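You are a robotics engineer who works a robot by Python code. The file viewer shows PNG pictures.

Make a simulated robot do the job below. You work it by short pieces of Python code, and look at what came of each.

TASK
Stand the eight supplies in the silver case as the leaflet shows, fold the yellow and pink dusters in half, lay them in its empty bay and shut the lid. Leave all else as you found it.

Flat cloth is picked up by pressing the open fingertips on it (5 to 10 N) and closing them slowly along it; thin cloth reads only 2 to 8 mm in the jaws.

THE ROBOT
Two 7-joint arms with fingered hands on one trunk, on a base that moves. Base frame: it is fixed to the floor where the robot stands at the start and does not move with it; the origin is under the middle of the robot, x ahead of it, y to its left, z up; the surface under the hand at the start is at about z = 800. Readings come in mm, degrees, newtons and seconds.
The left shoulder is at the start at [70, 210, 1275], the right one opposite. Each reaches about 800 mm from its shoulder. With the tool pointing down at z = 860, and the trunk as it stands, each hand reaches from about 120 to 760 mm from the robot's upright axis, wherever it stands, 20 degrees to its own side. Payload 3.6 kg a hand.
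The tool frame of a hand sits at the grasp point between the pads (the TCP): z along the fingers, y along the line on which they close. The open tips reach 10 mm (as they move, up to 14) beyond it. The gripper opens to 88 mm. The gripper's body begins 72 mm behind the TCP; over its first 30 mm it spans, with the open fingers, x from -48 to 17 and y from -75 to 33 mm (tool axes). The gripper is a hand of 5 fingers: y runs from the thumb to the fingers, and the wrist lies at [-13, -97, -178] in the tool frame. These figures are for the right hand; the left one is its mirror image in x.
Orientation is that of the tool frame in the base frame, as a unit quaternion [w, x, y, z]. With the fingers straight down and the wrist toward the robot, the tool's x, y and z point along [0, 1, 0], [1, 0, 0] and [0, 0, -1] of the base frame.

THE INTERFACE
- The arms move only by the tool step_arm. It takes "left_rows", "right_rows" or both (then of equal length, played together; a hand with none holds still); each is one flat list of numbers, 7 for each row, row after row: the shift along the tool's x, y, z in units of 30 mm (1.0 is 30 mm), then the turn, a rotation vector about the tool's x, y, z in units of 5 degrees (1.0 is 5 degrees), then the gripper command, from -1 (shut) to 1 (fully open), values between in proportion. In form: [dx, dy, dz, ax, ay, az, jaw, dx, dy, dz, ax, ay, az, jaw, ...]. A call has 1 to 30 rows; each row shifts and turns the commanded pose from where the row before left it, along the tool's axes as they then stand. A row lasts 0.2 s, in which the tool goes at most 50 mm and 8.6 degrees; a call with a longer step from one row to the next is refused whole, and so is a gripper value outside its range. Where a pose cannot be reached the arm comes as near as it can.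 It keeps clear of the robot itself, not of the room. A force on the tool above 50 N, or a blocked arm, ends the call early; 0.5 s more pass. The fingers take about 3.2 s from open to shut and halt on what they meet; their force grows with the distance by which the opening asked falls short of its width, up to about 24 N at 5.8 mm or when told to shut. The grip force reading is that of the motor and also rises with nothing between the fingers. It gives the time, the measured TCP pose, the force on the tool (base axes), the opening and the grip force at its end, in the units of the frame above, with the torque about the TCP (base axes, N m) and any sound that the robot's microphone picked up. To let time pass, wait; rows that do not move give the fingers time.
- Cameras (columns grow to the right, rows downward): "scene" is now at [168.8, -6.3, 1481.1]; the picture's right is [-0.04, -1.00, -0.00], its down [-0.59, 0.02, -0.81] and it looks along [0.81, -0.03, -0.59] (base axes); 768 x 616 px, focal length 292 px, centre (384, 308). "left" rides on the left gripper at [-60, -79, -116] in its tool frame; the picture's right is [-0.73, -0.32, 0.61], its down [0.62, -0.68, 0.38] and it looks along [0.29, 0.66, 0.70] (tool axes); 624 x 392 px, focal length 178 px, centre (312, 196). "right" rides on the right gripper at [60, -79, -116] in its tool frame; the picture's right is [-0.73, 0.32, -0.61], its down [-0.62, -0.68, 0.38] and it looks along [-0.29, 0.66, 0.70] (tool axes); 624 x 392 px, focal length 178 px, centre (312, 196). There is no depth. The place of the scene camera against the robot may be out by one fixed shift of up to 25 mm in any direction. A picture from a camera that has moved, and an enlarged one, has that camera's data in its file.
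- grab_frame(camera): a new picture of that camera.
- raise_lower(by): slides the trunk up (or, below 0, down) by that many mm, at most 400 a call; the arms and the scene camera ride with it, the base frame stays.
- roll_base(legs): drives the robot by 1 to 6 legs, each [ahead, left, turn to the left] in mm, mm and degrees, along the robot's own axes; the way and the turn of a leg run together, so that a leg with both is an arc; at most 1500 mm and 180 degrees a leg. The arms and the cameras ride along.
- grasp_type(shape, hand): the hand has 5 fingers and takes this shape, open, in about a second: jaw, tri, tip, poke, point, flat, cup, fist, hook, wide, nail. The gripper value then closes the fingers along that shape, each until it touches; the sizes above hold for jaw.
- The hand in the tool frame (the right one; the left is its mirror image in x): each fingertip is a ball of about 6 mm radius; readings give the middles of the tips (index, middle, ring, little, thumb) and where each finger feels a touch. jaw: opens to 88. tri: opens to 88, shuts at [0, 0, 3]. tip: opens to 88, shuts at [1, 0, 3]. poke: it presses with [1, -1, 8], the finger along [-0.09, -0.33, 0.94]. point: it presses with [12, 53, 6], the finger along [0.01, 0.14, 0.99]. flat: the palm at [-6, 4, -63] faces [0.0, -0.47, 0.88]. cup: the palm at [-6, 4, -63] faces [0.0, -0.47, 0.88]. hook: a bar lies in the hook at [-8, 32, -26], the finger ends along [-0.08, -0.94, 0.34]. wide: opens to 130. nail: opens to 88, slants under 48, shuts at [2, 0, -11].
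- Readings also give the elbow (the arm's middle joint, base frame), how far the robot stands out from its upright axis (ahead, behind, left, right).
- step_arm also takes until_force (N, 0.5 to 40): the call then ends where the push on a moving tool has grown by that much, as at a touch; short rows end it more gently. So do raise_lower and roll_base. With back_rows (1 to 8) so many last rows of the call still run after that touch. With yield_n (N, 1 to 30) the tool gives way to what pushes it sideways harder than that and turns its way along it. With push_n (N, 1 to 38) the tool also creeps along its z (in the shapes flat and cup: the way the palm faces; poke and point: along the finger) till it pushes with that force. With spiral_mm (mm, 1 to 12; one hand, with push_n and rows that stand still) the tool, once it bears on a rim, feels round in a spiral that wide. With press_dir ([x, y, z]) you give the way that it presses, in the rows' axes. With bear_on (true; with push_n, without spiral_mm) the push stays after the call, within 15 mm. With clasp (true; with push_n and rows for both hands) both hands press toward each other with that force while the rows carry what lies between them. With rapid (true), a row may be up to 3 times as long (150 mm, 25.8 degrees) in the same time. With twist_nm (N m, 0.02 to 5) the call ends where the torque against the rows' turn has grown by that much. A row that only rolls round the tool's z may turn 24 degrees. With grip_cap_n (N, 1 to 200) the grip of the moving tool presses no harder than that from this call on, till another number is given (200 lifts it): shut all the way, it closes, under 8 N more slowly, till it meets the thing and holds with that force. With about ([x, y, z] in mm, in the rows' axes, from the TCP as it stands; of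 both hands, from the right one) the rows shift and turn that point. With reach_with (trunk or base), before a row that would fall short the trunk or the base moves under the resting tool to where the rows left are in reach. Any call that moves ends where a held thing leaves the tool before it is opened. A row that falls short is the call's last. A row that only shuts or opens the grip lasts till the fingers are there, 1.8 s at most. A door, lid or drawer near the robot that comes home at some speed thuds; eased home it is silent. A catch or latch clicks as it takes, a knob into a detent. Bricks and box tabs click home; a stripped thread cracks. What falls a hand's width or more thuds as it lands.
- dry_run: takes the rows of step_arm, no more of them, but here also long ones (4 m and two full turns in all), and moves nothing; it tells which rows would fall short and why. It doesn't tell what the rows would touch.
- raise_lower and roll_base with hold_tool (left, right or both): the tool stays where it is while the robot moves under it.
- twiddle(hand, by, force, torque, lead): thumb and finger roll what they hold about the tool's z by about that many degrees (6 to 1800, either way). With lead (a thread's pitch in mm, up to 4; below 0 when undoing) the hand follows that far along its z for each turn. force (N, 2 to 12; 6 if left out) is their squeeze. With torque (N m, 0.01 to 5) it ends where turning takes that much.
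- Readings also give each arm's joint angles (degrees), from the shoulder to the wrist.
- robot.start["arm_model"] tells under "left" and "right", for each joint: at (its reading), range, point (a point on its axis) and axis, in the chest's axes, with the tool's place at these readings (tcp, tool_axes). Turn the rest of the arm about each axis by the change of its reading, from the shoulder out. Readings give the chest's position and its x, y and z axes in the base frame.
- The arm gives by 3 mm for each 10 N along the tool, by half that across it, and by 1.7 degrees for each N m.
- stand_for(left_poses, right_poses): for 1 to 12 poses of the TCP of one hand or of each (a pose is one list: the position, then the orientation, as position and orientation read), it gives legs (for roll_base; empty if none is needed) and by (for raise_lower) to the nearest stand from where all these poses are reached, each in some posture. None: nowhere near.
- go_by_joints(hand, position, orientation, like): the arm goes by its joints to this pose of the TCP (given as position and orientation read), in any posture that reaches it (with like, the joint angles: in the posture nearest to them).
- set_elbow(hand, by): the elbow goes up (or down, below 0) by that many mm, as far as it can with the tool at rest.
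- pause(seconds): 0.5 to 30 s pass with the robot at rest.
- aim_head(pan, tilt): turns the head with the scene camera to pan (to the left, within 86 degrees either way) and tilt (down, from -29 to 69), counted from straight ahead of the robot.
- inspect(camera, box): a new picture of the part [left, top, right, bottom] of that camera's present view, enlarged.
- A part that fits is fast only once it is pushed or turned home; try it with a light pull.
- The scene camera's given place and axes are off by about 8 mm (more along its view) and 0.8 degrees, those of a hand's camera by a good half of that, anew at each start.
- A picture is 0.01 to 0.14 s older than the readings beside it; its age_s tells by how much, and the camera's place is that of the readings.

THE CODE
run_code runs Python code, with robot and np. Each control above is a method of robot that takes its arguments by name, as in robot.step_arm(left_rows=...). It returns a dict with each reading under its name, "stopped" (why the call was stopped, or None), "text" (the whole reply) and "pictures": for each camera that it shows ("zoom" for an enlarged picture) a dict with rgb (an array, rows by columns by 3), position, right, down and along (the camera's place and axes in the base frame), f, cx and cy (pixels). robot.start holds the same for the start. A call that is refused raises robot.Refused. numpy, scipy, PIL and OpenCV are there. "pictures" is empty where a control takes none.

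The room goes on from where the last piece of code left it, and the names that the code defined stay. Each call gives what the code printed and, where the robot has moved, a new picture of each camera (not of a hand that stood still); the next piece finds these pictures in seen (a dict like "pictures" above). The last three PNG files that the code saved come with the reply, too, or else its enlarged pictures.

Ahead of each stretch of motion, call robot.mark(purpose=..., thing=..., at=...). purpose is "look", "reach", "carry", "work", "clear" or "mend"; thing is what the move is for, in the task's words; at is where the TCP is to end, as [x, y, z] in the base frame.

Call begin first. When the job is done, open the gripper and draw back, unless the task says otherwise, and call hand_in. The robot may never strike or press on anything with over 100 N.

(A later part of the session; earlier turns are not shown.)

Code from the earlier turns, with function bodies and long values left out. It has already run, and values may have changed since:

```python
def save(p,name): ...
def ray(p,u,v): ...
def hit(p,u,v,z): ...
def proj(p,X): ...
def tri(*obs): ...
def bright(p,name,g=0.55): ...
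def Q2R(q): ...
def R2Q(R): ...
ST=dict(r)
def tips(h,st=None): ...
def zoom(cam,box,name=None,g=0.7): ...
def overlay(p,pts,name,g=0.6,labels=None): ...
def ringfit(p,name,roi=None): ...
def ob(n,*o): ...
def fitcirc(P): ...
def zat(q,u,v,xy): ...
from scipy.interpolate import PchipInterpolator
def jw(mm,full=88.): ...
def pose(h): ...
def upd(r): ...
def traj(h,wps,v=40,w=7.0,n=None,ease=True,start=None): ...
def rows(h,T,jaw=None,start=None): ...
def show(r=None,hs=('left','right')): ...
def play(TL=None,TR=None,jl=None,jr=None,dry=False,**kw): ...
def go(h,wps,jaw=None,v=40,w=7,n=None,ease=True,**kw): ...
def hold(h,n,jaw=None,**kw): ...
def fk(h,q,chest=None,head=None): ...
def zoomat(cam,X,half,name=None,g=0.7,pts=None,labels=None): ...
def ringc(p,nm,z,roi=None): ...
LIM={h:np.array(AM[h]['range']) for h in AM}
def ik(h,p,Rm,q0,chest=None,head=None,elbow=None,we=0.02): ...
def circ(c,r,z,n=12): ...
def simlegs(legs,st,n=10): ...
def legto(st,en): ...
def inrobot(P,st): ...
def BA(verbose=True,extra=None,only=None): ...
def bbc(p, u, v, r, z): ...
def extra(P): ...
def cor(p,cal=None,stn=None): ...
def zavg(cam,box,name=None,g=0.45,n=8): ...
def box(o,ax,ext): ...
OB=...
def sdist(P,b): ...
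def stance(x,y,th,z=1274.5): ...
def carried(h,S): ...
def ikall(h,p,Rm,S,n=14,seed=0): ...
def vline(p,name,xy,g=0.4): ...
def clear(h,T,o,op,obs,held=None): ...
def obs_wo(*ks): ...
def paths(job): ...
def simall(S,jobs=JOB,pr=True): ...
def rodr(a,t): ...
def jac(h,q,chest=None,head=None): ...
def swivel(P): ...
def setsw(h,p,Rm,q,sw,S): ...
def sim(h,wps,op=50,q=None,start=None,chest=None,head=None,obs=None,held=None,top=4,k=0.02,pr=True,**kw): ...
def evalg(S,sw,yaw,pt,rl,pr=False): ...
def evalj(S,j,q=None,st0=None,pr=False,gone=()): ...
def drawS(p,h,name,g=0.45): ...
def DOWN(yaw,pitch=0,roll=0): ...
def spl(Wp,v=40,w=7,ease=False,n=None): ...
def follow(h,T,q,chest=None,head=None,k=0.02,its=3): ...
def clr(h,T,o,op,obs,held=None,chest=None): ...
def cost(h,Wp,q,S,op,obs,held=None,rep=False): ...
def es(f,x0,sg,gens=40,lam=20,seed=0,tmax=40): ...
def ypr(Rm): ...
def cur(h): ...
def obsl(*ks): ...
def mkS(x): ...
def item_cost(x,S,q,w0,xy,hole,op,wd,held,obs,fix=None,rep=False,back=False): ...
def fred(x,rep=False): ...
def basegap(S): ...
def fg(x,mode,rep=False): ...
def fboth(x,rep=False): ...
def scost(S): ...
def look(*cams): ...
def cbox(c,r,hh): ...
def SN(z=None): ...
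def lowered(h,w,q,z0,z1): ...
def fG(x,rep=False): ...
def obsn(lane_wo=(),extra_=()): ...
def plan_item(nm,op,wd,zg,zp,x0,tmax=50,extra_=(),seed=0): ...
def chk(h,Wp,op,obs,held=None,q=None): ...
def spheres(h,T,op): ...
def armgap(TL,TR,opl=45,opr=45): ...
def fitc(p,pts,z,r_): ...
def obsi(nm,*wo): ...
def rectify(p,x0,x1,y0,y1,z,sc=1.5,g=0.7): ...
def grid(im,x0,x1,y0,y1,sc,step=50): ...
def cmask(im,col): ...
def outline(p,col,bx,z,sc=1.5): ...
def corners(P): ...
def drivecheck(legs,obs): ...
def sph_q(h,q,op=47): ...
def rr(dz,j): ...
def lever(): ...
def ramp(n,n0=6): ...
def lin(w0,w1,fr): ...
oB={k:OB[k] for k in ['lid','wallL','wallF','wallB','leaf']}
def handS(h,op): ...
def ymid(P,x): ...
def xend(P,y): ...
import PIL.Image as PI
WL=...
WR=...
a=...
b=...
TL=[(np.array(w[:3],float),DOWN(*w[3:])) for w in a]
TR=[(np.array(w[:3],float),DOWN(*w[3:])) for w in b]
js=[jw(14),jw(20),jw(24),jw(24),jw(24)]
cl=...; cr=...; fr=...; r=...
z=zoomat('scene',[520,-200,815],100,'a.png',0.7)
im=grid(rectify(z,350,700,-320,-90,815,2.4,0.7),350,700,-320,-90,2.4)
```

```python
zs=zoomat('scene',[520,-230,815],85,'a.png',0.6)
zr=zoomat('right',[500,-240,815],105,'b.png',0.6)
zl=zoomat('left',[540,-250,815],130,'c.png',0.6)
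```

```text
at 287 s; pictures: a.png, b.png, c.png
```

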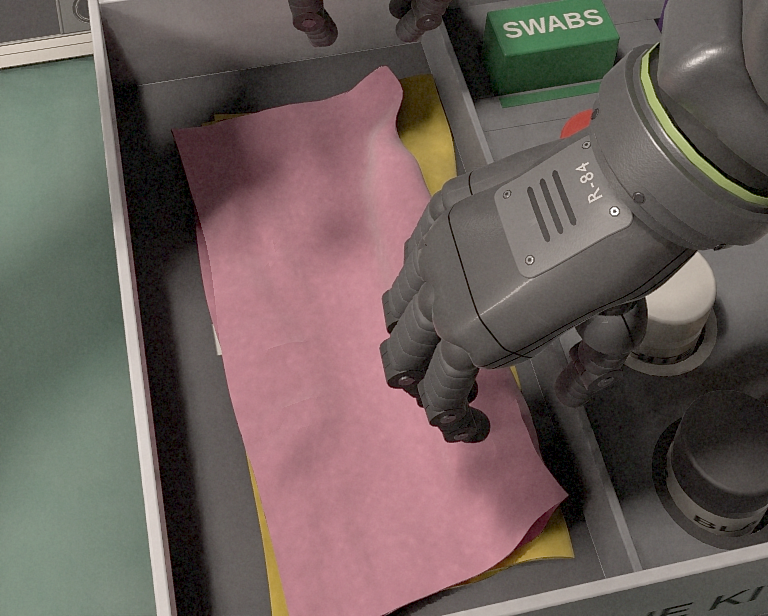

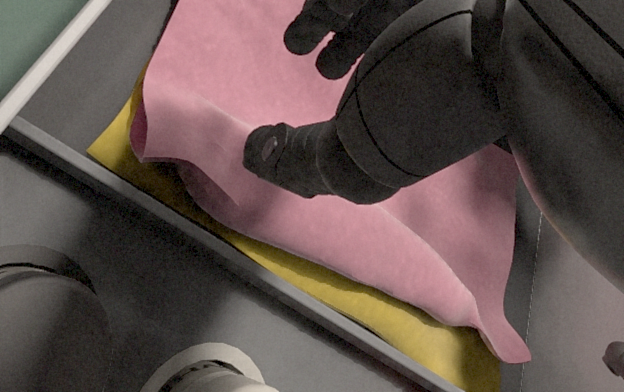

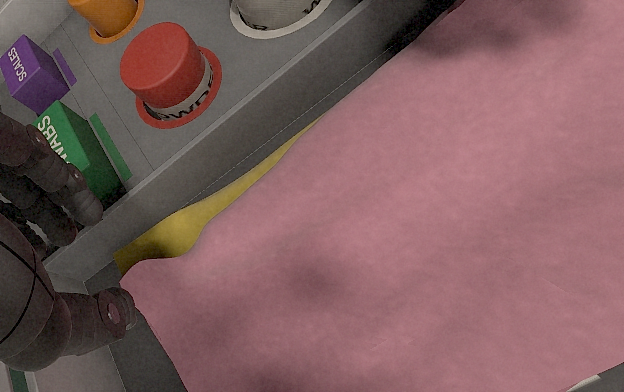

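```python
print('near',tri((cor(zs),568,495),(cor(zr),141,162)))
print('far',tri((cor(zs),386,66),(cor(zr),531,361),(cor(zl),121,281)))
print('far2',tri((cor(zs),386,66),(cor(zr),531,361)))
print('waist',tri((cor(zs),397,128),(cor(zr),478,328),(cor(zl),190,254)))
print('yellow near fold',tri((cor(zs),574,558),(cor(zr),86,152)))
print('yellow far fold',tri((cor(zs),431,75),(cor(zl),114,255)))
```

```text
near (array([ 413.9, -273.7,  841.4]), [0.2, 0.2])
far (array([ 632.8, -258.9,  844.3]), [1.0, 1.5, 0.7])
far2 (array([ 633.9, -258.6,  843. ]), [1.2, 1.2])
waist (array([ 600.2, -255.6,  835.5]), [1.7, 0.8, 2.3])
yellow near fold (array([ 400. , -274.6,  814.9]), [0.7, 0.7])
yellow far fold (array([ 639. , -285.4,  824.3]), [0.1, 0.1])
at 287 s; pictures: none, as the robot has not moved
```

```python
cl,cr=cur('left'),cur('right')
for pl_ in (8,15):
    WL=[cl,[615,-238,868,-91.5,pl_*.7,0],[616,-240,845,-91.5,pl_,0],[616,-251,835,-91.5,pl_,0],[616,-256,827,-91.5,pl_,0]]
    chk('left',WL,0,oB)
for pr_ in (-12,-18):
    WR=[cr,[419,-247,868,88.5,pr_*.8,0],[414,-249,846,88.5,pr_,0],[414,-259,835,88.5,pr_,0],[414,-264,826,88.5,pr_,0]]
    chk('right',WR,0,oB)
```

```text
n 3 err 0 jm [93. 19. 55. 40. 96. 31. 42.] dq 9 q [ 69.  -4. -89.  42. -66.  48. 118.] el [ 427.   60. 1064.] 
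       [(10, 'divider', 'knk', 2), (11, 'wallB', 'little', 2), (18, 'lid', 'curl', 2), (27, 'green', 'knk', 2), (44, 'wallL', 'cam', 2)]
   n 3 err 0 jm [93. 22. 56. 42. 96. 32. 43.] dq 10 q [ 66.  -1. -84.  44. -63.  46. 111.] el [ 423.   74. 1048.] 
       [(11, 'wallB', 'little', 2), (13, 'divider', 'knk', 2), (15, 'lid', 'wrist', 2), (27, 'wallL', 'cam', 2), (30, 'green', 'knk', 2)]
   n 3 err 2 jm [ 99.  83.  52.  16.  78.  25. 143.] dq 7 q [ 67.  62. -95. 125.  78. -54. -29.] el [ 280. -564. 1102.] 
       [(4, 'divider', 'thumb', 2), (21, 'wallF', 'thumb', 2), (29, 'black', 'thumb', 2), (50, 'white', 'thumb', 2), (88, 'wallL', 'fing', 1)]
   n 3 err 0 jm [ 97.  80.  51.  16.  79.  19. 146.] dq 8 q [ 69.  58. -96. 125.  74. -59. -23.] el [ 298. -554. 1101.] 
       [(6, 'divider', 'thumb', 2), (21, 'wallF', 'thumb', 2), (35, 'black', 'thumb', 2), (54, 'white', 'thumb', 2), (84, 'wallL', 'fing', 1)]
at 287 s; pictures: none, as the robot has not moved
```

```python
WL=[cl,[615,-238,868,-91.5,10,0],[616,-239,846,-91.5,15,0],[616,-250,836,-91.5,15,0],[616,-255,827.5,-91.5,15,0]]
WR=[cr,[419,-247,868,88.5,-14,0],[415,-248,847,88.5,-18,0],[415,-257,836,88.5,-18,0],[415,-262,827,88.5,-18,0]]
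TL=spl(WL,v=11,w=4,ease=True); TR=spl(WR,v=11,w=4,ease=True,n=len(TL)); print(len(TL),armgap(TL,TR,0,0).min())
robot.mark(purpose='work',thing='pink duster',at=[616,-255,827.5])
r=play(TL+[TL[-1]],TR+[TR[-1]],-1,-1); show(r)
zs=zoomat('scene',[520,-230,815],85,'a.png',0.6)
```

```text
10 84.0
left [ 616.1 -255.   827.7] yaw -91.5 z [-0.01 -0.26 -0.97] F [-1.0, -0.3, 1.2] w 0.0 g 23.6 el [423.0, 78.0, 1049.0] q [66.1, -0.6, -84.0, 45.1, -62.7, 46.2, 111.9]
right [ 414.5 -261.7  827.4] yaw 88.7 z [-0.01 -0.31 -0.95] F [0.1, 0.5, 0.3] w 0.0 g 23.5 el [297.0, -553.0, 1099.0] q [68.3, 58.2, -95.0, 125.7, 73.9, -60.3, -22.3]
  > left joints allow a turn about the tool's z of: [10.0, -30.0]
  > right joints allow a turn about the tool's z of: [60.0, -140.0]
at 291 s; pictures: scene, right, left, a.png
```

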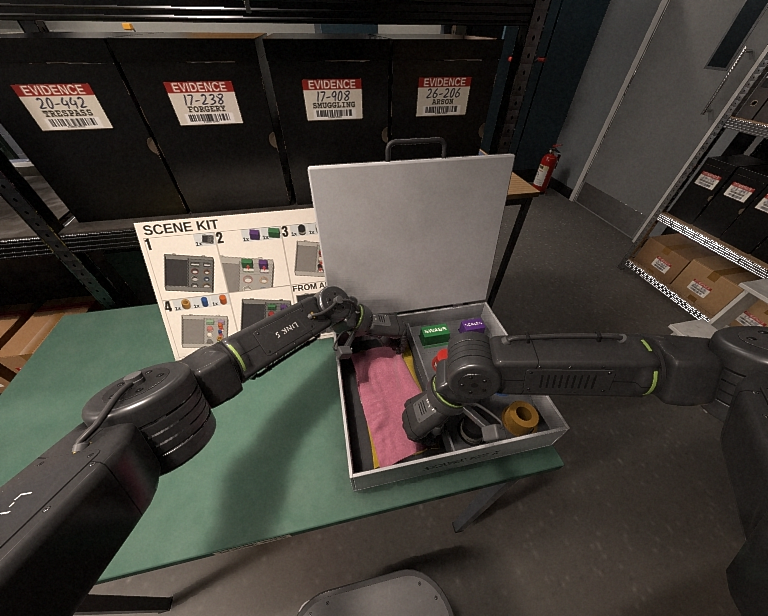

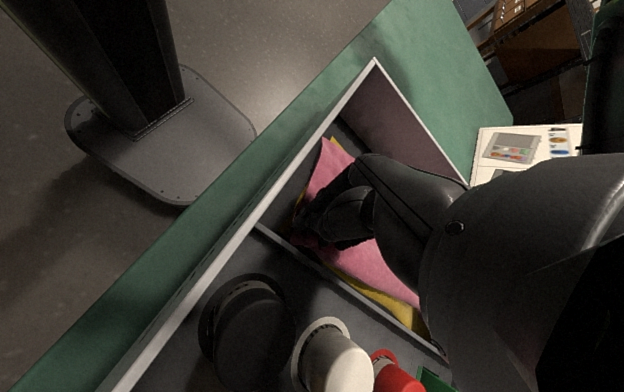

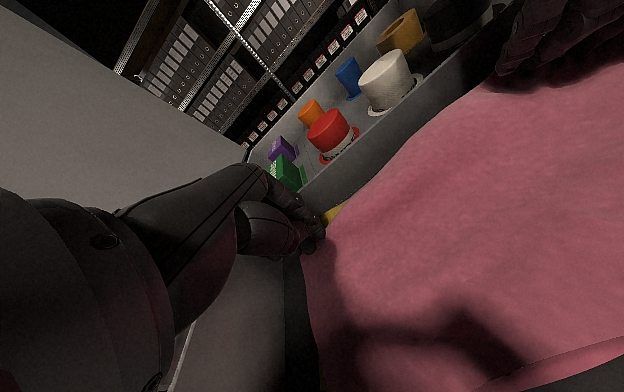

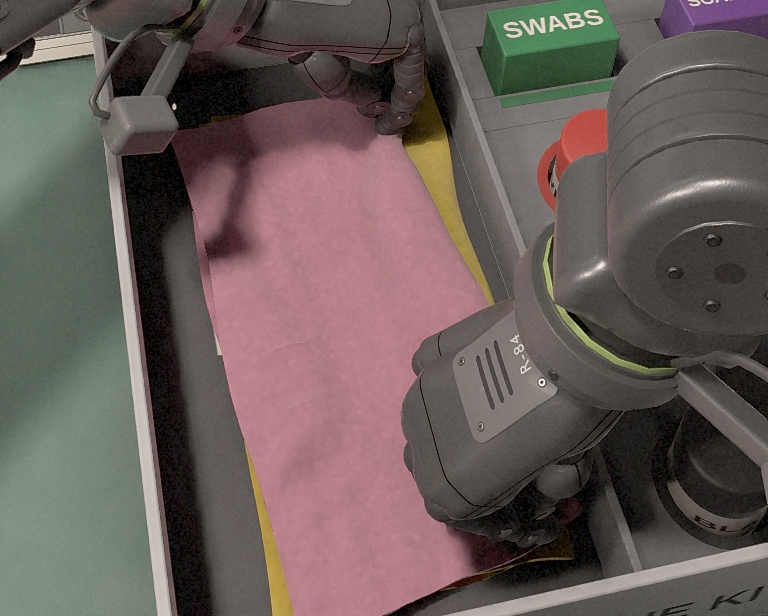

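```python
hp=[[754,-305,1214],[743,-255,1187],[743,-357,1187],[747,-118,1186],[738,-488,1186]]
zh=zoomat('scene',[750,-305,1200],45,'a.png',0.6,pts=hp)
zg=zoomat('scene',[680,-400,880],50,'b.png',0.6,pts=[[675,-482,877],[677,-400,877]])
zf=zoomat('scene',[368,-295,860],70,'c.png',0.6)
print(SN()); print(cor(zh)['position'])
```

```text
{'chest': [70.1, -92.3, 1169.9], 'head': -1.5}
[ 229.84 -129.86 1356.77]
at 295 s; pictures: a.png, b.png, c.png
```

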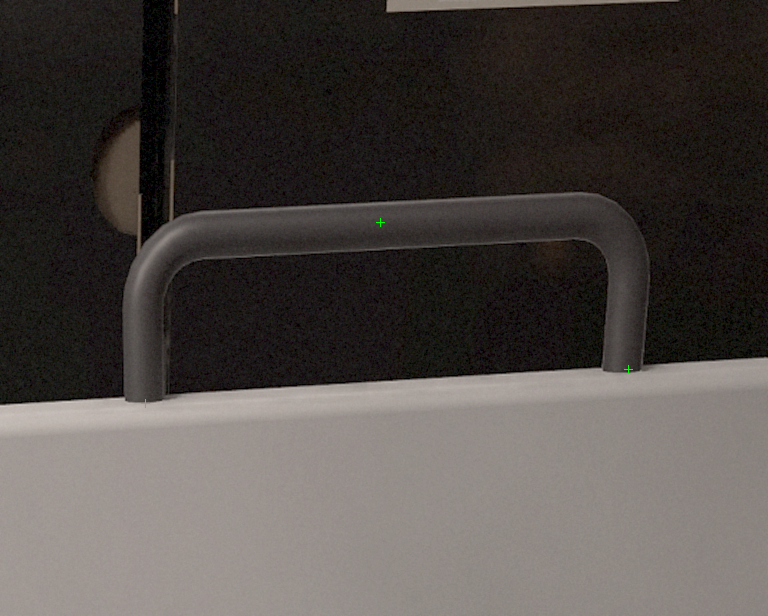

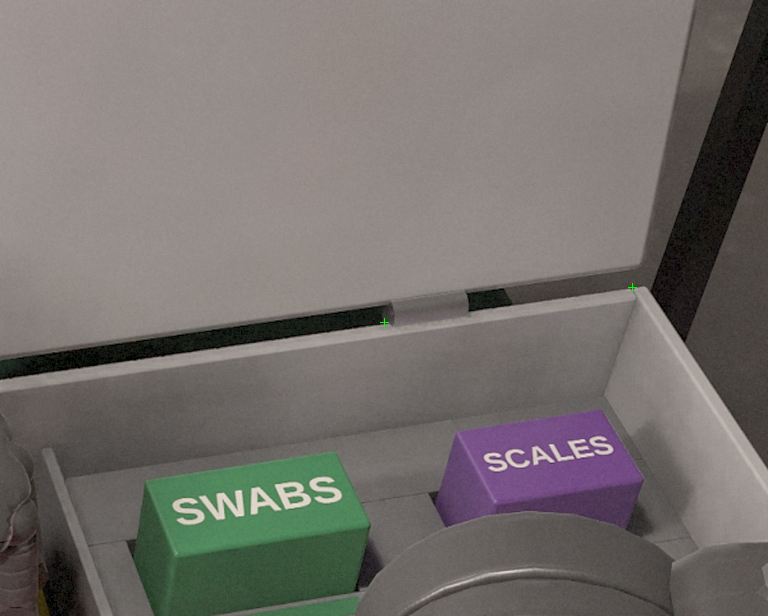

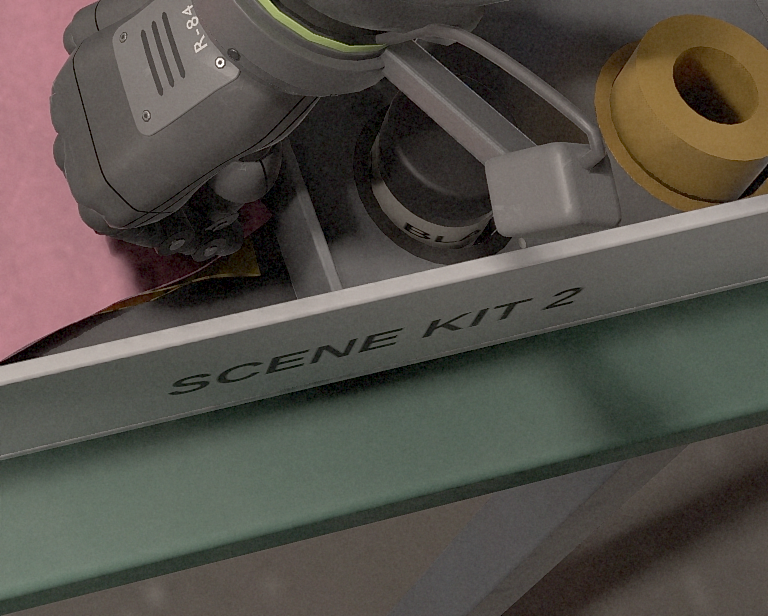

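```python
HG=np.array([680.5,-303.4,880.]); hd=np.radians(-1.3); ex=np.array([np.cos(hd),np.sin(hd),0]); ey=np.array([-np.sin(hd),np.cos(hd),0]); ez=np.array([0,0,1.])
def arcW(p0,p1,th0=77.6,th1=179.5,rad=342,d=9,n=12,ro0=0,ro1=0,yo=9,HG=HG):
    W=[]
    for f in np.linspace(0,1,n):
        th=np.radians(th0+(th1-th0)*f); p=p0+(p1-p0)*f; ro=ro0+(ro1-ro0)*f
        b=HG+rad*(np.cos(th)*ex+np.sin(th)*ez)+yo*ey
        Rm=DOWN(-1.3,p,ro); W.append(list(b+d*Rm[:,2])+[-1.3,p,ro])
    return W
oL={k:v for k,v in OB.items() if k not in('lid','handle')}
cr=cur('right')
for p0 in (0,15,30):
    A=arcW(p0,60); s=np.array(A[0]); zt=DOWN(*s[3:])[:,2]
    WA=[cr,[416,-258,880,88.5,-12,0],[450,-265,980,70,0,0],[570,-285,1170,25,p0*.7,0],[690,-294,1265,0,p0,0],list(s[:3]-45*zt)+list(s[3:]),list(s)]
    print('p0',p0); q0=chk('right',WA,36,{k:v for k,v in OB.items() if k!='handle'})
    for p1 in (45,60,75,90):
        print(' p1',p1); chk('right',arcW(p0,p1),0,oL,q=q0)
```

```text
p0 0
   n 19 err 2 jm [ 44.  41.  45.  13.  67.   1. 136.] dq 15 q [ 117.   23. -102.   50.   93.  -72.   28.] el [ 394. -403. 1298.] 
       [(13, 'lid', 'tip', 18), (24, 'wallF', 'knk', 0), (50, 'table', 'tip', 0), (89, 'wallL', 'knk', 0), (100, 'self', 'tip', 0)]
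 p1 45
   n 16 err 319 jm [24. 26.  1.  1. 75.  1. 66.] dq 46 q [-12.  66. -73. 143. -79. -80. 100.] el [ 103. -571. 1021.] 
       [(10, 'wallF', 'tip', 15), (48, 'self', 'wrist', 15), (62, 'table', 'tip', 15), (145, 'wallR', 'little', 15), (156, 'wallL', 'knk', 15)]
 p1 60
   n 15 err 321 jm [28. 32.  1.  1. 65.  1. 62.] dq 53 q [-20.  60. -65. 134. -99. -80. 110.] el [  77. -554. 1001.] 
       [(10, 'wallF', 'tip', 14), (46, 'self', 'wrist', 14), (64, 'table', 'tip', 14), (146, 'wallR', 'little', 14), (157, 'wallL', 'tip', 14)]
 p1 75
   n 15 err 303 jm [32. 42.  1.  1. 47.  1. 51.] dq 68 q [ -27.   52.  -54.  123. -117.  -80.  121.] el [  48. -528.  978.] 
       [(11, 'wallF', 'tip', 14), (48, 'self', 'wrist', 13), (63, 'table', 'thumb', 14), (146, 'wallR', 'little', 14), (157, 'wallL', 'tip', 14)]
 p1 90
   n 15 err 261 jm [32. 46.  1.  1. 27.  1. 36.] dq 67 q [ -34.   39.  -39.  111. -137.  -80.  136.] el [   9. -478.  949.] 
       [(9, 'wallF', 'tip', 14), (51, 'table', 'thumb', 14), (54, 'self', 'wrist', 12), (147, 'wallR', 'little', 14), (152, 'wallL', 'cam', 14)]
p0 15
   n 18 err 2 jm [ 56.  55.  55.  13.  67.   2. 127.] dq 11 q [106.  34. -82.  72.  65. -69.  41.] el [ 388. -456. 1249.] 
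       [(6, 'lid', 'tip', 17), (24, 'wallF', 'knk', 0), (52, 'table', 'tip', 0), (88, 'wallL', 'knk', 0), (100, 'self', 'tip', 0)]
 p1 45
   n 16 err 320 jm [27. 25.  1.  1. 84.  1. 68.] dq 53 q [-12.  66. -72. 143. -80. -80. 100.] el [ 102. -570. 1020.] 
       [(10, 'wallF', 'tip', 15), (48, 'self', 'wrist', 15), (62, 'table', 'tip', 15), (145, 'wallR', 'little', 15), (156, 'wallL', 'knk', 15)]
 p1 60
   n 16 err 315 jm [34. 37.  1.  1. 65.  1. 62.] dq 60 q [-21.  60. -64. 134. -99. -79. 110.] el [  74. -554. 1001.] 
       [(10, 'wallF', 'tip', 15), (46, 'self', 'wrist', 15), (64, 'table', 'tip', 15), (146, 'wallR', 'little', 15), (157, 'wallL', 'tip', 15)]
 p1 75
   n 15 err 284 jm [39. 44.  1.  1. 47.  1. 51.] dq 53 q [ -27.   52.  -54.  123. -117.  -80.  121.] el [  47. -528.  978.] 
       [(11, 'wallF', 'tip', 14), (48, 'self', 'wrist', 14), (63, 'table', 'thumb', 14), (146, 'wallR', 'little', 14), (157, 'wallL', 'tip', 14)]
 p1 90
   n 15 err 243 jm [32. 53.  3.  1. 27.  1. 35.] dq 62 q [ -34.   39.  -39.  111. -137.  -80.  137.] el [   8. -477.  949.] 
       [(9, 'wallF', 'tip', 14), (51, 'table', 'thumb', 14), (54, 'self', 'wrist', 13), (147, 'wallR', 'little', 14), (152, 'wallL', 'cam', 14)]
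p0 30
   n 19 err 2 jm [ 66.  63.  55.  13.  66.   7. 119.] dq 9 q [ 98.  40. -76.  87.  45. -63.  52.] el [ 376. -486. 1213.] 
       [(-1, 'lid', 'tip', 18), (24, 'wallF', 'knk', 0), (50, 'table', 'tip', 0), (89, 'wallL', 'knk', 0), (100, 'self', 'tip', 0)]
 p1 45
   n 16 err 330 jm [33. 30.  1.  1. 84.  1. 68.] dq 62 q [-13.  66. -72. 143. -80. -80. 100.] el [ 101. -570. 1020.] 
       [(10, 'wallF', 'tip', 15), (48, 'self', 'wrist', 15), (62, 'table', 'tip', 15), (145, 'wallR', 'little', 15), (156, 'wallL', 'knk', 15)]
 p1 60
   n 16 err 305 jm [44. 41.  1.  1. 65.  1. 62.] dq 67 q [-22.  60. -63. 134. -99. -79. 110.] el [  73. -553. 1001.] 
       [(10, 'wallF', 'tip', 15), (46, 'self', 'wrist', 15), (64, 'table', 'tip', 15), (146, 'wallR', 'little', 15), (157, 'wallL', 'tip', 15)]
 p1 75
   n 16 err 257 jm [39. 50.  5.  1. 47.  1. 51.] dq 69 q [ -27.   52.  -54.  123. -117.  -80.  121.] el [  46. -527.  977.] 
       [(11, 'wallF', 'tip', 15), (48, 'self', 'wrist', 15), (63, 'table', 'thumb', 15), (146, 'wallR', 'little', 15), (157, 'wallL', 'tip', 15)]
 p1 90
   n 15 err 198 jm [32. 57. 39.  1. 27.  1. 35.] dq 55 q [ -34.   39.  -39.  111. -137.  -80.  137.] el [   8. -477.  949.] 
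       [(9, 'wallF', 'tip', 14), (51, 'table', 'thumb', 14), (55, 'self', 'wrist', 13), (141, 'wallR', 'fore', 9), (152, 'wallL', 'cam', 14)]
at 295 s; pictures: none, as the robot has not moved
```

```python
import time
print(LIM)
print(robot.start['chest position'])
t=time.time(); cost('right',arcW(15,60),q0,SN(),0,oL); print(time.time()-t)
```

```text
{'left': array([[ -66.,  170.],
       [ -23.,  147.],
       [-147.,  147.],
       [   2.,  144.],
       [-164.,  164.],
       [ -81.,   81.],
       [-172.,  172.]]), 'right': array([[ -66.,  170.],
       [ -23.,  147.],
       [-147.,  147.],
       [   2.,  144.],
       [-164.,  164.],
       [ -81.,   81.],
       [-172.,  172.]])}
[2.4, -1.4, 1275.3]
0.010922670364379883
at 295 s; pictures: none, as the robot has not moved
```

```python
def arcW2(p0,pm,p1,ro0,ro1,yo,th0=77.6,th1=179.5,rad=342,d=9,n=13,HG=HG):
    W=[]; fp=PchipInterpolator([0,.5,1],[p0,pm,p1])
    for f in np.linspace(0,1,n):
        th=np.radians(th0+(th1-th0)*f); p=float(fp(f)); ro=ro0+(ro1-ro0)*f
        b=HG+rad*(np.cos(th)*ex+np.sin(th)*ez)+yo*ey
        Rm=DOWN(-1.3,p,ro); W.append(list(b+d*Rm[:,2])+[-1.3,p,ro])
    return W
print('roll +20 z',DOWN(0,0,20)[:,2])
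oA={k:v for k,v in OB.items() if k not in('handle',)}; oA.update({k:v for k,v in oB.items() if k in('divider',)})
oL2={k:v for k,v in oL.items() if k not in('wallF',)}
def ev(h,x,rep=False):
    dx,dy,dz,p0,pm,p1,ro0,ro1=x; S=SN(); S={'chest':list(np.array(S['chest'])+[dx,dy,dz]),'head':S['head']}
    A=arcW2(p0,pm,p1,ro0,ro1,9 if h=='right' else -9); s=np.array(A[0]); zt=DOWN(*s[3:])[:,2]; c=np.array(cur(h)); o=np.array([dx,dy,dz,0,0,0])
    if h=='right': WA=[c+o,np.array([416,-258,930,88.5,-8,0])+o,[560+dx*.6,-285+dy*.5,1150+dz*.3,30,p0*.7,ro0*.5],[685,-294,1262,0,p0,ro0],list(s[:3]-45*zt)+list(s[3:]),list(s)]
    else: WA=[c+o,np.array([600,-240,930,-88.5,8,0])+o,[610+dx*.6,-260+dy*.5,1130+dz*.3,-40,p0*.7,ro0*.5],[685,-294,1262,-5,p0,ro0],list(s[:3]-45*zt)+list(s[3:]),list(s)]
    c1,q=cost(h,WA,ST[h+'_joint angles'],S,30,{k:oA[k] for k in('beam','beam2','boxes','leaf','post')},rep=rep)
    c2,q=cost(h,A,q,S,0,{k:oL2[k] for k in('table','leaf','wallR','wallL')},rep=rep)
    return c1+c2+(abs(ro0)+abs(ro1))*.5
def search(h,lo,hi,T=25,seed=0):
    rng=np.random.default_rng(seed); lo=np.array(lo,float); hi=np.array(hi,float); t=time.time(); P=[]
    while time.time()-t<T*.4:
        x=rng.uniform(lo,hi); P.append((ev(h,x),x))
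    P.sort(key=lambda a:a[0]); P=P[:8]
    while time.time()-t<T:
        x=np.clip(P[rng.integers(len(P))][1]+rng.normal(size=len(lo))*(hi-lo)*.12,lo,hi); P.append((ev(h,x),x)); P.sort(key=lambda a:a[0]); P=P[:8]
    print(h,round(P[0][0]),P[0][1].round(0)); ev(h,P[0][1],True); return P[0][1]
xa=search('right',[0,0,-100,0,20,45,-25,-25],[0,0,230,25,70,90,25,25],T=12)
xb=search('left',[0,0,-100,0,20,45,-25,-25],[0,0,230,25,70,90,25,25],T=12)
xc=search('right',[-170,0,0,0,20,45,-10,-10],[0,0,0,25,70,90,10,10],T=12)
xd=search('right',[-170,-50,-50,0,20,45,0,0],[0,250,200,25,70,90,0,0],T=12)
```

```text
roll +20 z [ 0.    0.34 -0.94]
right 107 [  0.   0. 230.  23.  48.  45.   8.  15.]
   n 20 err 2 jm [ 94.  66.  55.  12.  63.  19. 106.] dq 11 q [ 71.  43. -75.  87.  31. -45.  62.] el [ 360. -497. 1328.] 
       [(100, 'self', 'upper', 0), (170, 'beam2', 'knk', 18), (171, 'leaf', 'tip', 19), (186, 'boxes', 'knk', 19), (268, 'beam', 'tip', 19)]
   n 16 err 2 jm [66. 69. 61.  5. 70.  8. 22.] dq 12 q [  0.  46. -86.  87. -94. -73. 150.] el [ 131. -505. 1168.] 
       [(63, 'table', 'tip', 15), (68, 'self', 'cam', 15), (138, 'wallR', 'little', 15), (154, 'wallL', 'tip', 15), (193, 'leaf', 'tip', 0)]
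left 5596 [  0.   0. 141.  25.  20.  45. -23. -19.]
   n 18 err 5 jm [30.  1.  1. 40. 87. 36.  1.] dq 22 q [ 108.  -22. -135.   42.   71.  -28.  104.] el [ 410.  -23. 1375.] 
       [(100, 'self', 'elbow', 0), (163, 'leaf', 'curl', 0), (171, 'beam2', 'knk', 17), (184, 'boxes', 'ring', 17), (264, 'beam', 'ring', 17)]
   n 16 err 131 jm [42.  1.  4. 33. 98.  1.  3.] dq 32 q [  41.  -18. -135.   81.  -23.  -80.  134.] el [ 312.   -2. 1082.] 
       [(-13, 'self', 'fore', 15), (63, 'table', 'tip', 15), (138, 'wallL', 'curl', 15), (151, 'wallR', 'tip', 15), (188, 'leaf', 'little', 0)]
right 290 [-111.    0.    0.   25.   70.   90.    0.    7.]
   n 21 err 2 jm [ 64.  36.  55.  13.  56.  15. 133.] dq 19 q [102.  13. -76.  30.  62. -49.  21.] el [ 318. -351. 1240.] 
       [(100, 'self', 'tip', 0), (171, 'beam2', 'knk', 20), (172, 'leaf', 'tip', 20), (187, 'boxes', 'knk', 20), (269, 'beam', 'tip', 20)]
   n 16 err 2 jm [65. 51. 57.  1. 46.  1. 35.] dq 19 q [  -1.   48.  -60.  104. -118.  -80.  137.] el [  27. -514.  946.] 
       [(51, 'table', 'thumb', 15), (100, 'self', 'fing', 0), (144, 'wallR', 'little', 15), (156, 'wallL', 'tip', 15), (192, 'leaf', 'tip', 0)]
right 97 [-59. 124. 200.  25.  47.  45.   0.   0.]
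   n 20 err 2 jm [ 89.  65.  55.  12.  61.  19. 128.] dq 12 q [ 78.  42. -76.  64.  48. -35.  36.] el [ 310. -371. 1325.] 
       [(100, 'self', 'upper', 0), (171, 'beam2', 'knk', 19), (172, 'leaf', 'tip', 19), (187, 'boxes', 'knk', 19), (269, 'beam', 'tip', 19)]
   n 16 err 2 jm [71. 61. 65. 12. 81.  9. 27.] dq 13 q [  5.  59. -82.  92. -83. -71. 145.] el [  85. -427. 1188.] 
       [(62, 'table', 'tip', 15), (100, 'self', 'upper', 0), (145, 'wallR', 'little', 15), (156, 'wallL', 'knk', 15), (193, 'leaf', 'tip', 0)]
at 295 s; pictures: none, as the robot has not moved
```

```python
print(ST['trunk travel left (down, up)'])
robot.mark(purpose='clear',thing='pink duster',at=[414,-262,1055])
r=upd(robot.raise_lower(by=228)); show(r); print(ST['chest position'])
look('scene','left','right')
zs=zoomat('scene',[520,-230,815],70,'a.png',0.6)
zr=zoomat('right',[500,-230,815],90,'b.png',0.6)
zl=zoomat('left',[540,-250,815],110,'c.png',0.6)
```

```text
[-706.0, 234.0]
left [ 615.6 -255.1 1055.1] yaw -91.5 z [-0.01 -0.26 -0.97] F [-0.1, -0.7, 0.7] w 0.0 g 3.3 el [422.0, 79.0, 1276.0] q [65.9, -0.4, -83.9, 45.4, -63.0, 46.1, 112.1]
right [ 414.4 -261.8 1054.1] yaw 88.7 z [-0.01 -0.31 -0.95] F [0.1, -0.7, -0.3] w 0.0 g 3.1 el [298.0, -552.0, 1328.0] q [68.9, 58.0, -96.0, 125.6, 73.7, -59.7, -22.1]
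[70.5, -92.5, 1398.5]
at 300 s; pictures: scene, right, left, a.png, b.png, c.png
```

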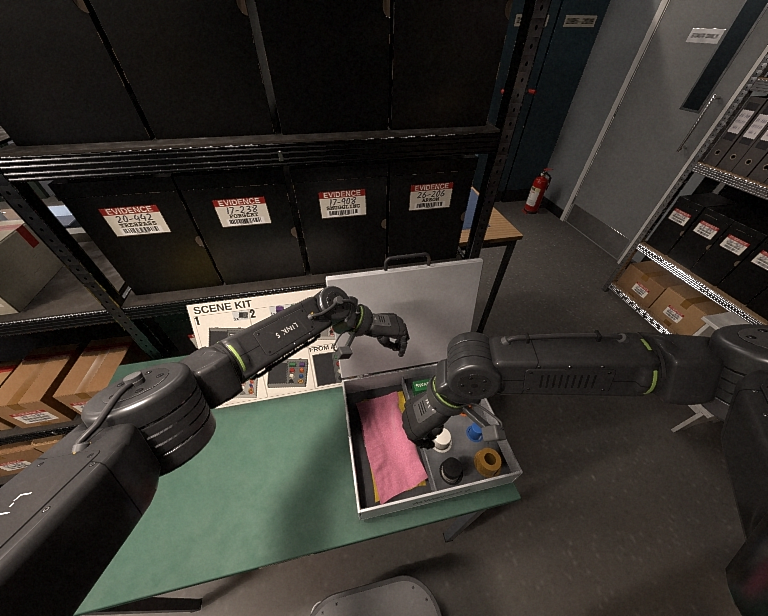

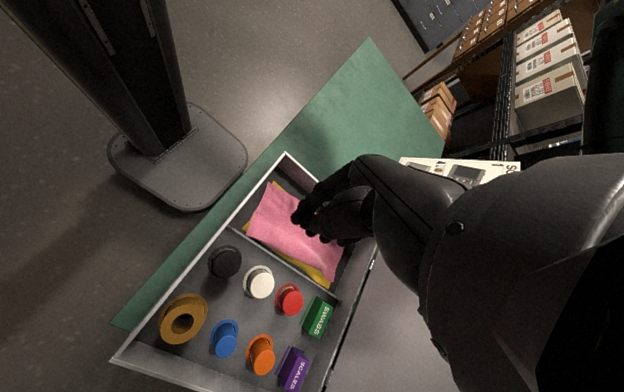

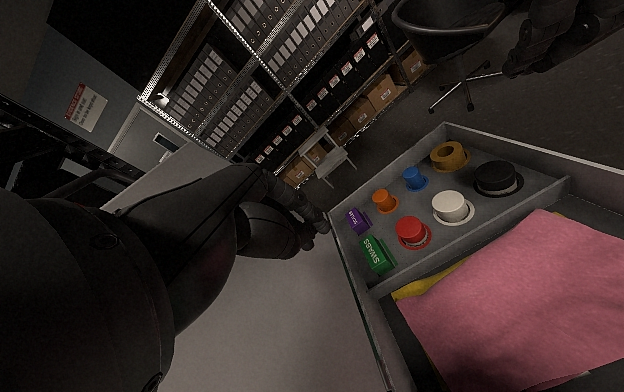

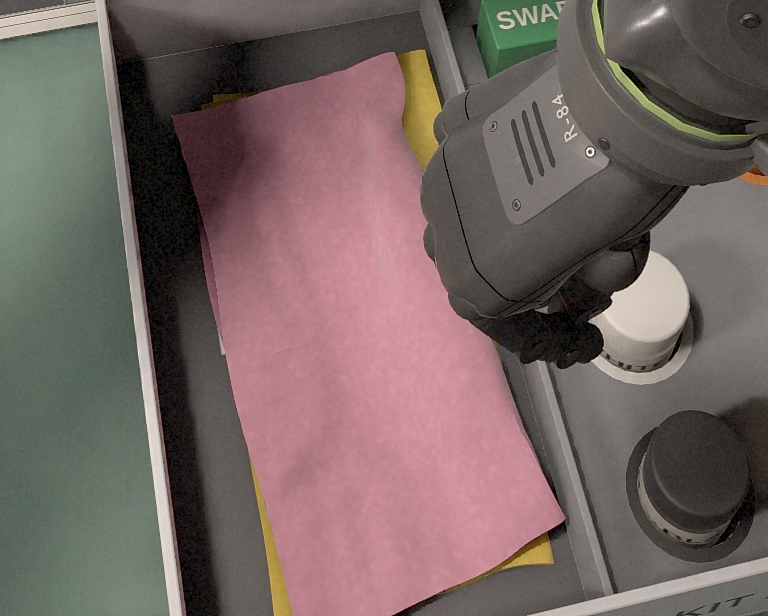

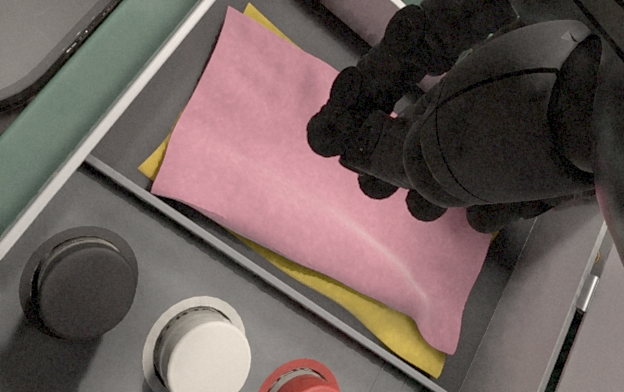

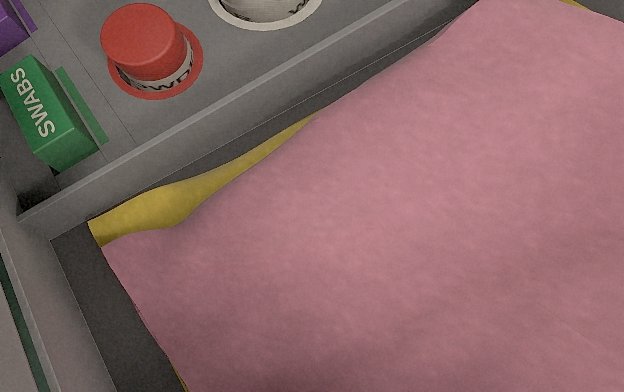

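```python
print('near',tri((cor(zs),565,519),(cor(zr),151,192)))
print('far',tri((cor(zs),394,53),(cor(zr),453,354),(cor(zl),101,247)))
print('free far',hit(cor(zs),172,116,818),'free near',hit(cor(zr),228,6,818))
zh2=zoomat('scene',[750,-305,1200],40,'a.png',0.6,pts=hp)
zg2=zoomat('scene',[680,-180,880],35,'b.png',0.6,pts=[[682,-117,877],[680,-200,877]])
zrr=zoomat('right',[680,-380,880],60,'c.png',0.6,pts=[[675,-482,877],[677,-400,877]])
```

```text
near (array([ 411.7, -281.5,  832.6]), [0.3, 0.3])
far (array([ 638.3, -265.9,  833.5]), [0.4, 2.0, 1.7])
free far [ 637.4  -147.69  818.  ] free near [ 384.66 -164.51  818.  ]
at 302 s; pictures: a.png, b.png, c.png
```

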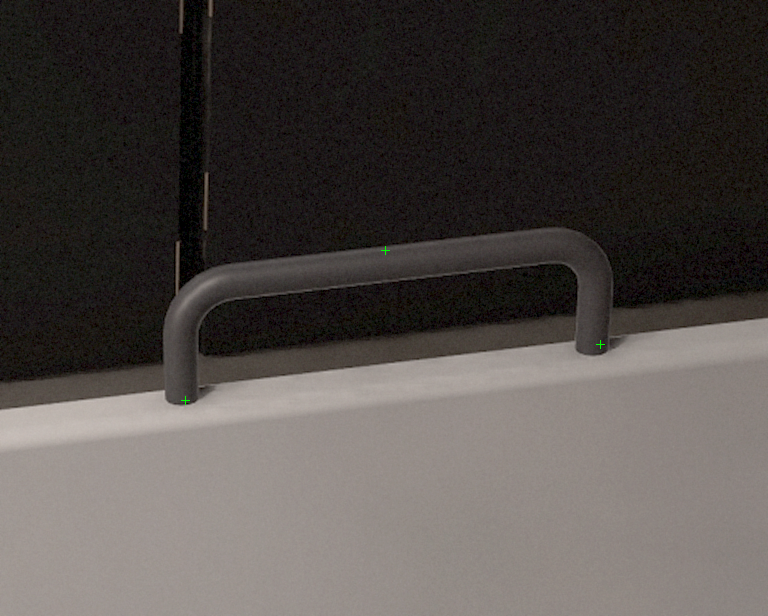

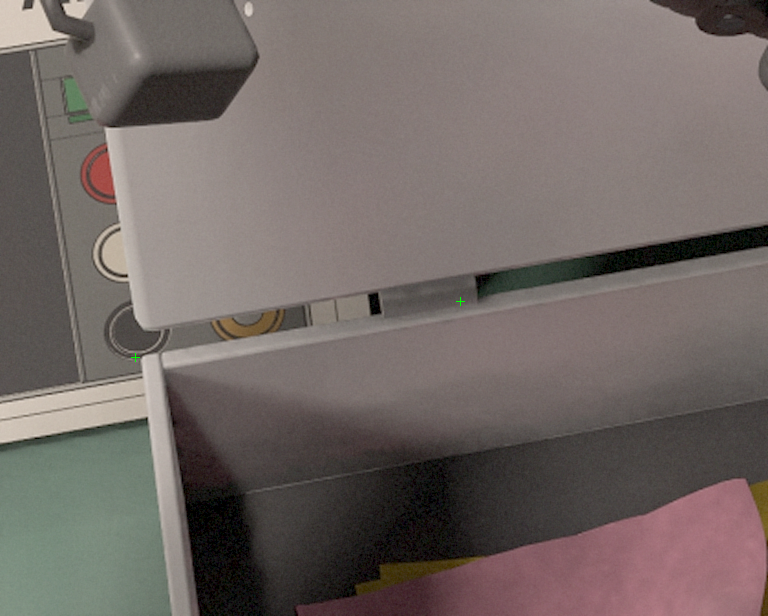

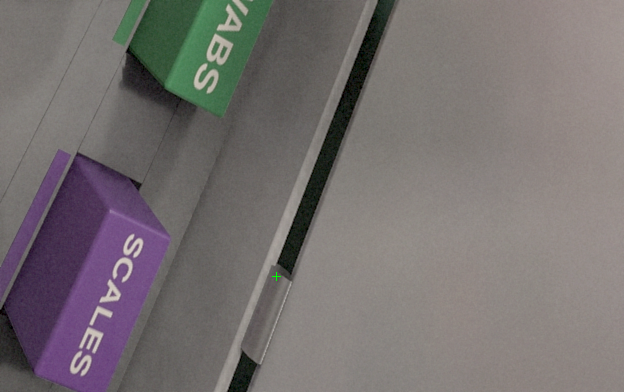

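```python
B=tri((cor(zh),385,226),(cor(zh2),388,262)); print('bar',B)
print('feet',tri((cor(zh),145,398),(cor(zh2),181,398)),tri((cor(zh),624,367),(cor(zh2),593,348)))
print('hinge R',tri((cor(zg),430,307),(cor(zrr),268,314)))
print('hinge L',[hit(cor(zg2),430,297,z_) for z_ in (877,880)])
for z_,(u,v) in ((zh,(385,397)),(zh2,(388,398))): print(hit(cor(z_),u,v,1186))
```

```text
bar (array([ 748. , -303.9, 1214.8]), [0.1, 0.1])
feet (array([ 741.9, -254.2, 1188.3]), [0.5, 0.5]) (array([ 739.9, -354.4, 1188.5]), [0.4, 0.4])
hinge R (array([ 660.5, -404.1,  896.8]), [0.7, 0.7])
hinge L [array([ 682.91, -192.68,  877.  ]), array([ 680.99, -192.41,  880.  ])]
[ 739.78 -303.94 1186.  ]
[ 734.73 -301.92 1186.  ]
at 302 s; pictures: none, as the robot has not moved
```

```python
HG=np.array([678.5,-302.4,880.]); BAR=np.array([748,-304,1214.8]); TH0=np.degrees(np.arctan2(334.8,69.5)); RAD=np.hypot(334.8,69.5); print(TH0,RAD)
def arcP(f,P,d=9,th1=179.3,HG=HG,rad=RAD,th0=TH0):
    p0,pm,p1,ro0,rom,ro1,yw=P
    th=np.radians(th0+(th1-th0)*f); fc=min(1,max(0,f)); p=float(PchipInterpolator([0,.5,1],[p0,pm,p1])(fc)); ro=float(PchipInterpolator([0,.5,1],[ro0,rom,ro1])(fc)); y_=-1.3+yw*fc
    b=HG+rad*(np.cos(th)*ex+np.sin(th)*ez)+9*ey; Rm=DOWN(y_,p,ro)
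    return list(b+d*Rm[:,2])+[y_,p,ro]
cr=cur('right'); cl=cur('left')
def appr(P,back=40):
    s=np.array(arcP(0,P,6)); zt=DOWN(*s[3:])[:,2]
    return [cr,[520,-275,1170,45,0,P[3]*.4],[650,-292,1262,8,P[0]*.85,P[3]*.9],list(s[:3]-back*zt)+list(s[3:])],s
def ev2(P,rep=False):
    WA,s=appr(P)
    c1,q=cost('right',WA+[list(s)],ST['right_joint angles'],SN(),24,{k:oA[k] for k in('beam2','boxes','post')},rep=rep)
    c2,q=cost('right',[arcP(f,P) for f in np.linspace(0,1,13)],q,SN(),0,{k:oL2[k] for k in('table','wallR')},rep=rep)
    o=follow('right',spl([arcP(f,P) for f in np.linspace(0,1,13)]),cost('right',WA+[list(s)],ST['right_joint angles'],SN(),24,{'post':oA['post']})[1],SN()['chest'],SN()['head'])
    Q=np.array([x[0] for x in o]); lo,hi=LIM['right'].T; jm=np.minimum(Q-lo,hi-Q).min(0)
    return c1+c2+max(0,8-jm[3])**2*3+max(0,10-jm[5])**2*2+(abs(P[3])+abs(P[5])+abs(P[6]))*.4+P[0]*.4-P[2]*.5
rng=np.random.default_rng(1); lo=np.array([10,25,45,0,0,0,-8.]); hi=np.array([25,70,65,12,25,16,8.]); Pp=[(ev2([23,48,45,8,12,15,0]),np.array([23,48,45,8,12,15,0.]))]; t=time.time()
while time.time()-t<20:
    x=np.clip(Pp[rng.integers(len(Pp))][1]+rng.normal(size=7)*(hi-lo)*.2,lo,hi); Pp.append((ev2(x),x)); Pp.sort(key=lambda a:a[0]); Pp=Pp[:6]
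PB=Pp[0][1].round(0); print(PB,ev2(PB,True))
for e in ([430,180,1120,-45,20,0],[400,200,1130,-60,20,0],[440,150,1150,-70,20,0]):
    chk('left',[cl,[540,-60,1100,-85,17,0],e],88,OB)
```

```text
78.27272107887941 341.93755277828143
   n 16 err 2 jm [ 93.  66.  53.  19.  83.  23. 110.] dq 9 q [ 73.  43. -76.  89.  32. -50.  62.] el [ 362. -498. 1334.] 
       [(100, 'self', 'upper', 0), (178, 'beam2', 'knk', 15), (195, 'boxes', 'knk', 15), (280, 'post', 'little', 15)]
   n 16 err 0 jm [55. 65. 73.  9. 67. 10. 32.] dq 17 q [-11.  42. -71.  89. -96. -71. 134.] el [  91. -487. 1155.] 
       [(54, 'self', 'cam', 15), (64, 'table', 'tip', 15), (146, 'wallR', 'little', 15)]
[22. 48. 46.  5. 25.  0.  4.] 79.48595340542789
   n 13 err 2 jm [102.  32.  47.  12.  96.  38.  42.] dq 13 q [  63.  102. -100.  132.  -48.    7.  112.] el [ 119.  424. 1409.] 
       [(78, 'lid', 'little', 0), (100, 'self', 'upper', 0), (102, 'handle', 'mcp', 0), (154, 'leaf3', 'curl', 0), (171, 'wallL', 'tip', 0)]
   n 13 err 0 jm [102.  32.  57.  18.  96.  38.  44.] dq 12 q [ 55. 105. -90. 126. -24.  28.  81.] el [ 108.  422. 1429.] 
       [(78, 'lid', 'little', 0), (100, 'self', 'upper', 0), (103, 'handle', 'mcp', 0), (153, 'leaf3', 'curl', 0), (171, 'wallL', 'tip', 0)]
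   n 12 err 0 jm [103.  32.  58.  20.  96.  38.  44.] dq 12 q [ 57.  94. -82. 124. -40.  34. 101.] el [ 162.  425. 1397.] 
       [(77, 'lid', 'little', 0), (100, 'self', 'upper', 0), (103, 'handle', 'mcp', 0), (153, 'leaf3', 'curl', 0), (169, 'wallL', 'tip', 0)]
at 302 s; pictures: none, as the robot has not moved
```

```python
PB=np.array([20,48,47,5,19,5,3.]); print(ev2(PB,True))
WA,s=appr(PB)
TA=spl(WA,v=44,w=8); TB=[(np.array(w[:3]),DOWN(*w[3:])) for w in [list(s)]+[arcP(f,PB) for f in np.linspace(0,1,16)[1:]]]
print(len(TA),len(TB))
play(TR=(TA[::1]+TB)[:30] if len(TA)+len(TB)<=30 else TA[1::2]+TB,jr=-1,dry=True)
WLr=[cl,[545,-70,1100,-86,17,0],[440,150,1150,-70,20,0]]
TR=spl(WA,v=42,w=7.5,ease=True); TL=spl(WLr,v=42,ease=True,n=len(TR)); print(len(TR),armgap(TL,TR,88,24))
chk('right',WA,24,OB)
```

```text
n 16 err 2 jm [ 92.  66.  53.  19.  83.  23. 112.] dq 10 q [ 74.  43. -77.  88.  35. -51.  60.] el [ 365. -496. 1338.] 
       [(100, 'self', 'upper', 0), (177, 'beam2', 'knk', 14), (194, 'boxes', 'knk', 15), (279, 'post', 'little', 15)]
   n 15 err 0 jm [62. 67. 65.  7. 70.  6. 32.] dq 16 q [ -4.  44. -81.  88. -94. -75. 140.] el [ 116. -495. 1158.] 
       [(58, 'self', 'cam', 14), (64, 'table', 'tip', 14), (144, 'wallR', 'little', 14)]
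119.8646604981227
14 16
30 every row is in reach
right fingertips at the last pose, as now bent (base frame): [[344.0, -275.0, 879.0], [348.0, -294.0, 876.0], [347.0, -307.0, 879.0], [342.0, -321.0, 886.0], [347.0, -285.0, 882.0]]
16 [ 96. 102.  79.  59.  63.  78. 102. 139. 180. 222. 266. 297. 317. 342.
 363. 374.]
   n 15 err 2 jm [ 92.  68.  53.  19.  83.  23. 113.] dq 10 q [ 77.  45. -76.  93.  39. -55.  59.] el [ 359. -507. 1355.] 
       [(22, 'handle', 'tip', 14), (47, 'lid', 'tip', 14), (100, 'self', 'upper', 0), (178, 'beam2', 'knk', 14), (186, 'wallF', 'tip', 0)]
at 302 s; pictures: scene
```

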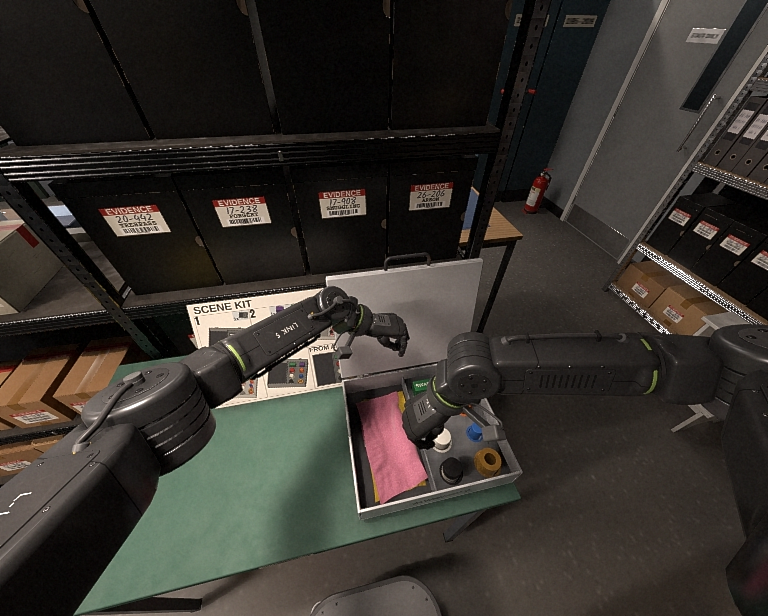

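```python
WLr=[cl,[570,-70,1095,-86,17,0],[440,150,1150,-70,20,0]]
TR=spl(WA,v=42,w=7.5,ease=True); TL=spl(WLr,v=42,ease=True,n=len(TR)-2); TL=TL+[TL[-1]]*2; print(armgap(TL,TR,60,26).min())
robot.mark(purpose='reach',thing='lid',at=[float(v) for v in s[:3]])
r=play(TL,TR,1,jw(28)); show(r)
zr=zoomat('right',BAR,70,'a.png',0.55,pts=[BAR+ey*k for k in (-40,-20,0,20,40)]+[[741.9,-254.2,1188.3],[739.9,-354.4,1188.5]])
zs=zoomat('scene',BAR,40,'b.png',0.55,pts=[BAR+ey*k for k in (-40,0,40)])
```

```text
84.0
left [ 438.6  150.6 1148.8] yaw -69.6 z [ 0.12 -0.32 -0.94] F [-0.2, -0.5, 0.2] w 79.4 g 0.0 el [159.0, 425.0, 1400.0] q [53.3, 94.1, -78.8, 124.4, -39.8, 32.7, 100.1]
right [ 736.6 -297.9 1247.6] yaw -1.6 z [ 0.34  0.08 -0.94] F [-0.4, 0.6, 1.5] w 28.3 g 0.1 el [357.0, -508.0, 1356.0] q [77.7, 45.7, -76.0, 93.9, 38.4, -55.4, 59.8]
  > left joints allow a turn about the tool's z of: [210.0, -20.0]
  > right joints allow a turn about the tool's z of: [110.0, -100.0]
at 308 s; pictures: scene, right, left, a.png, b.png
```

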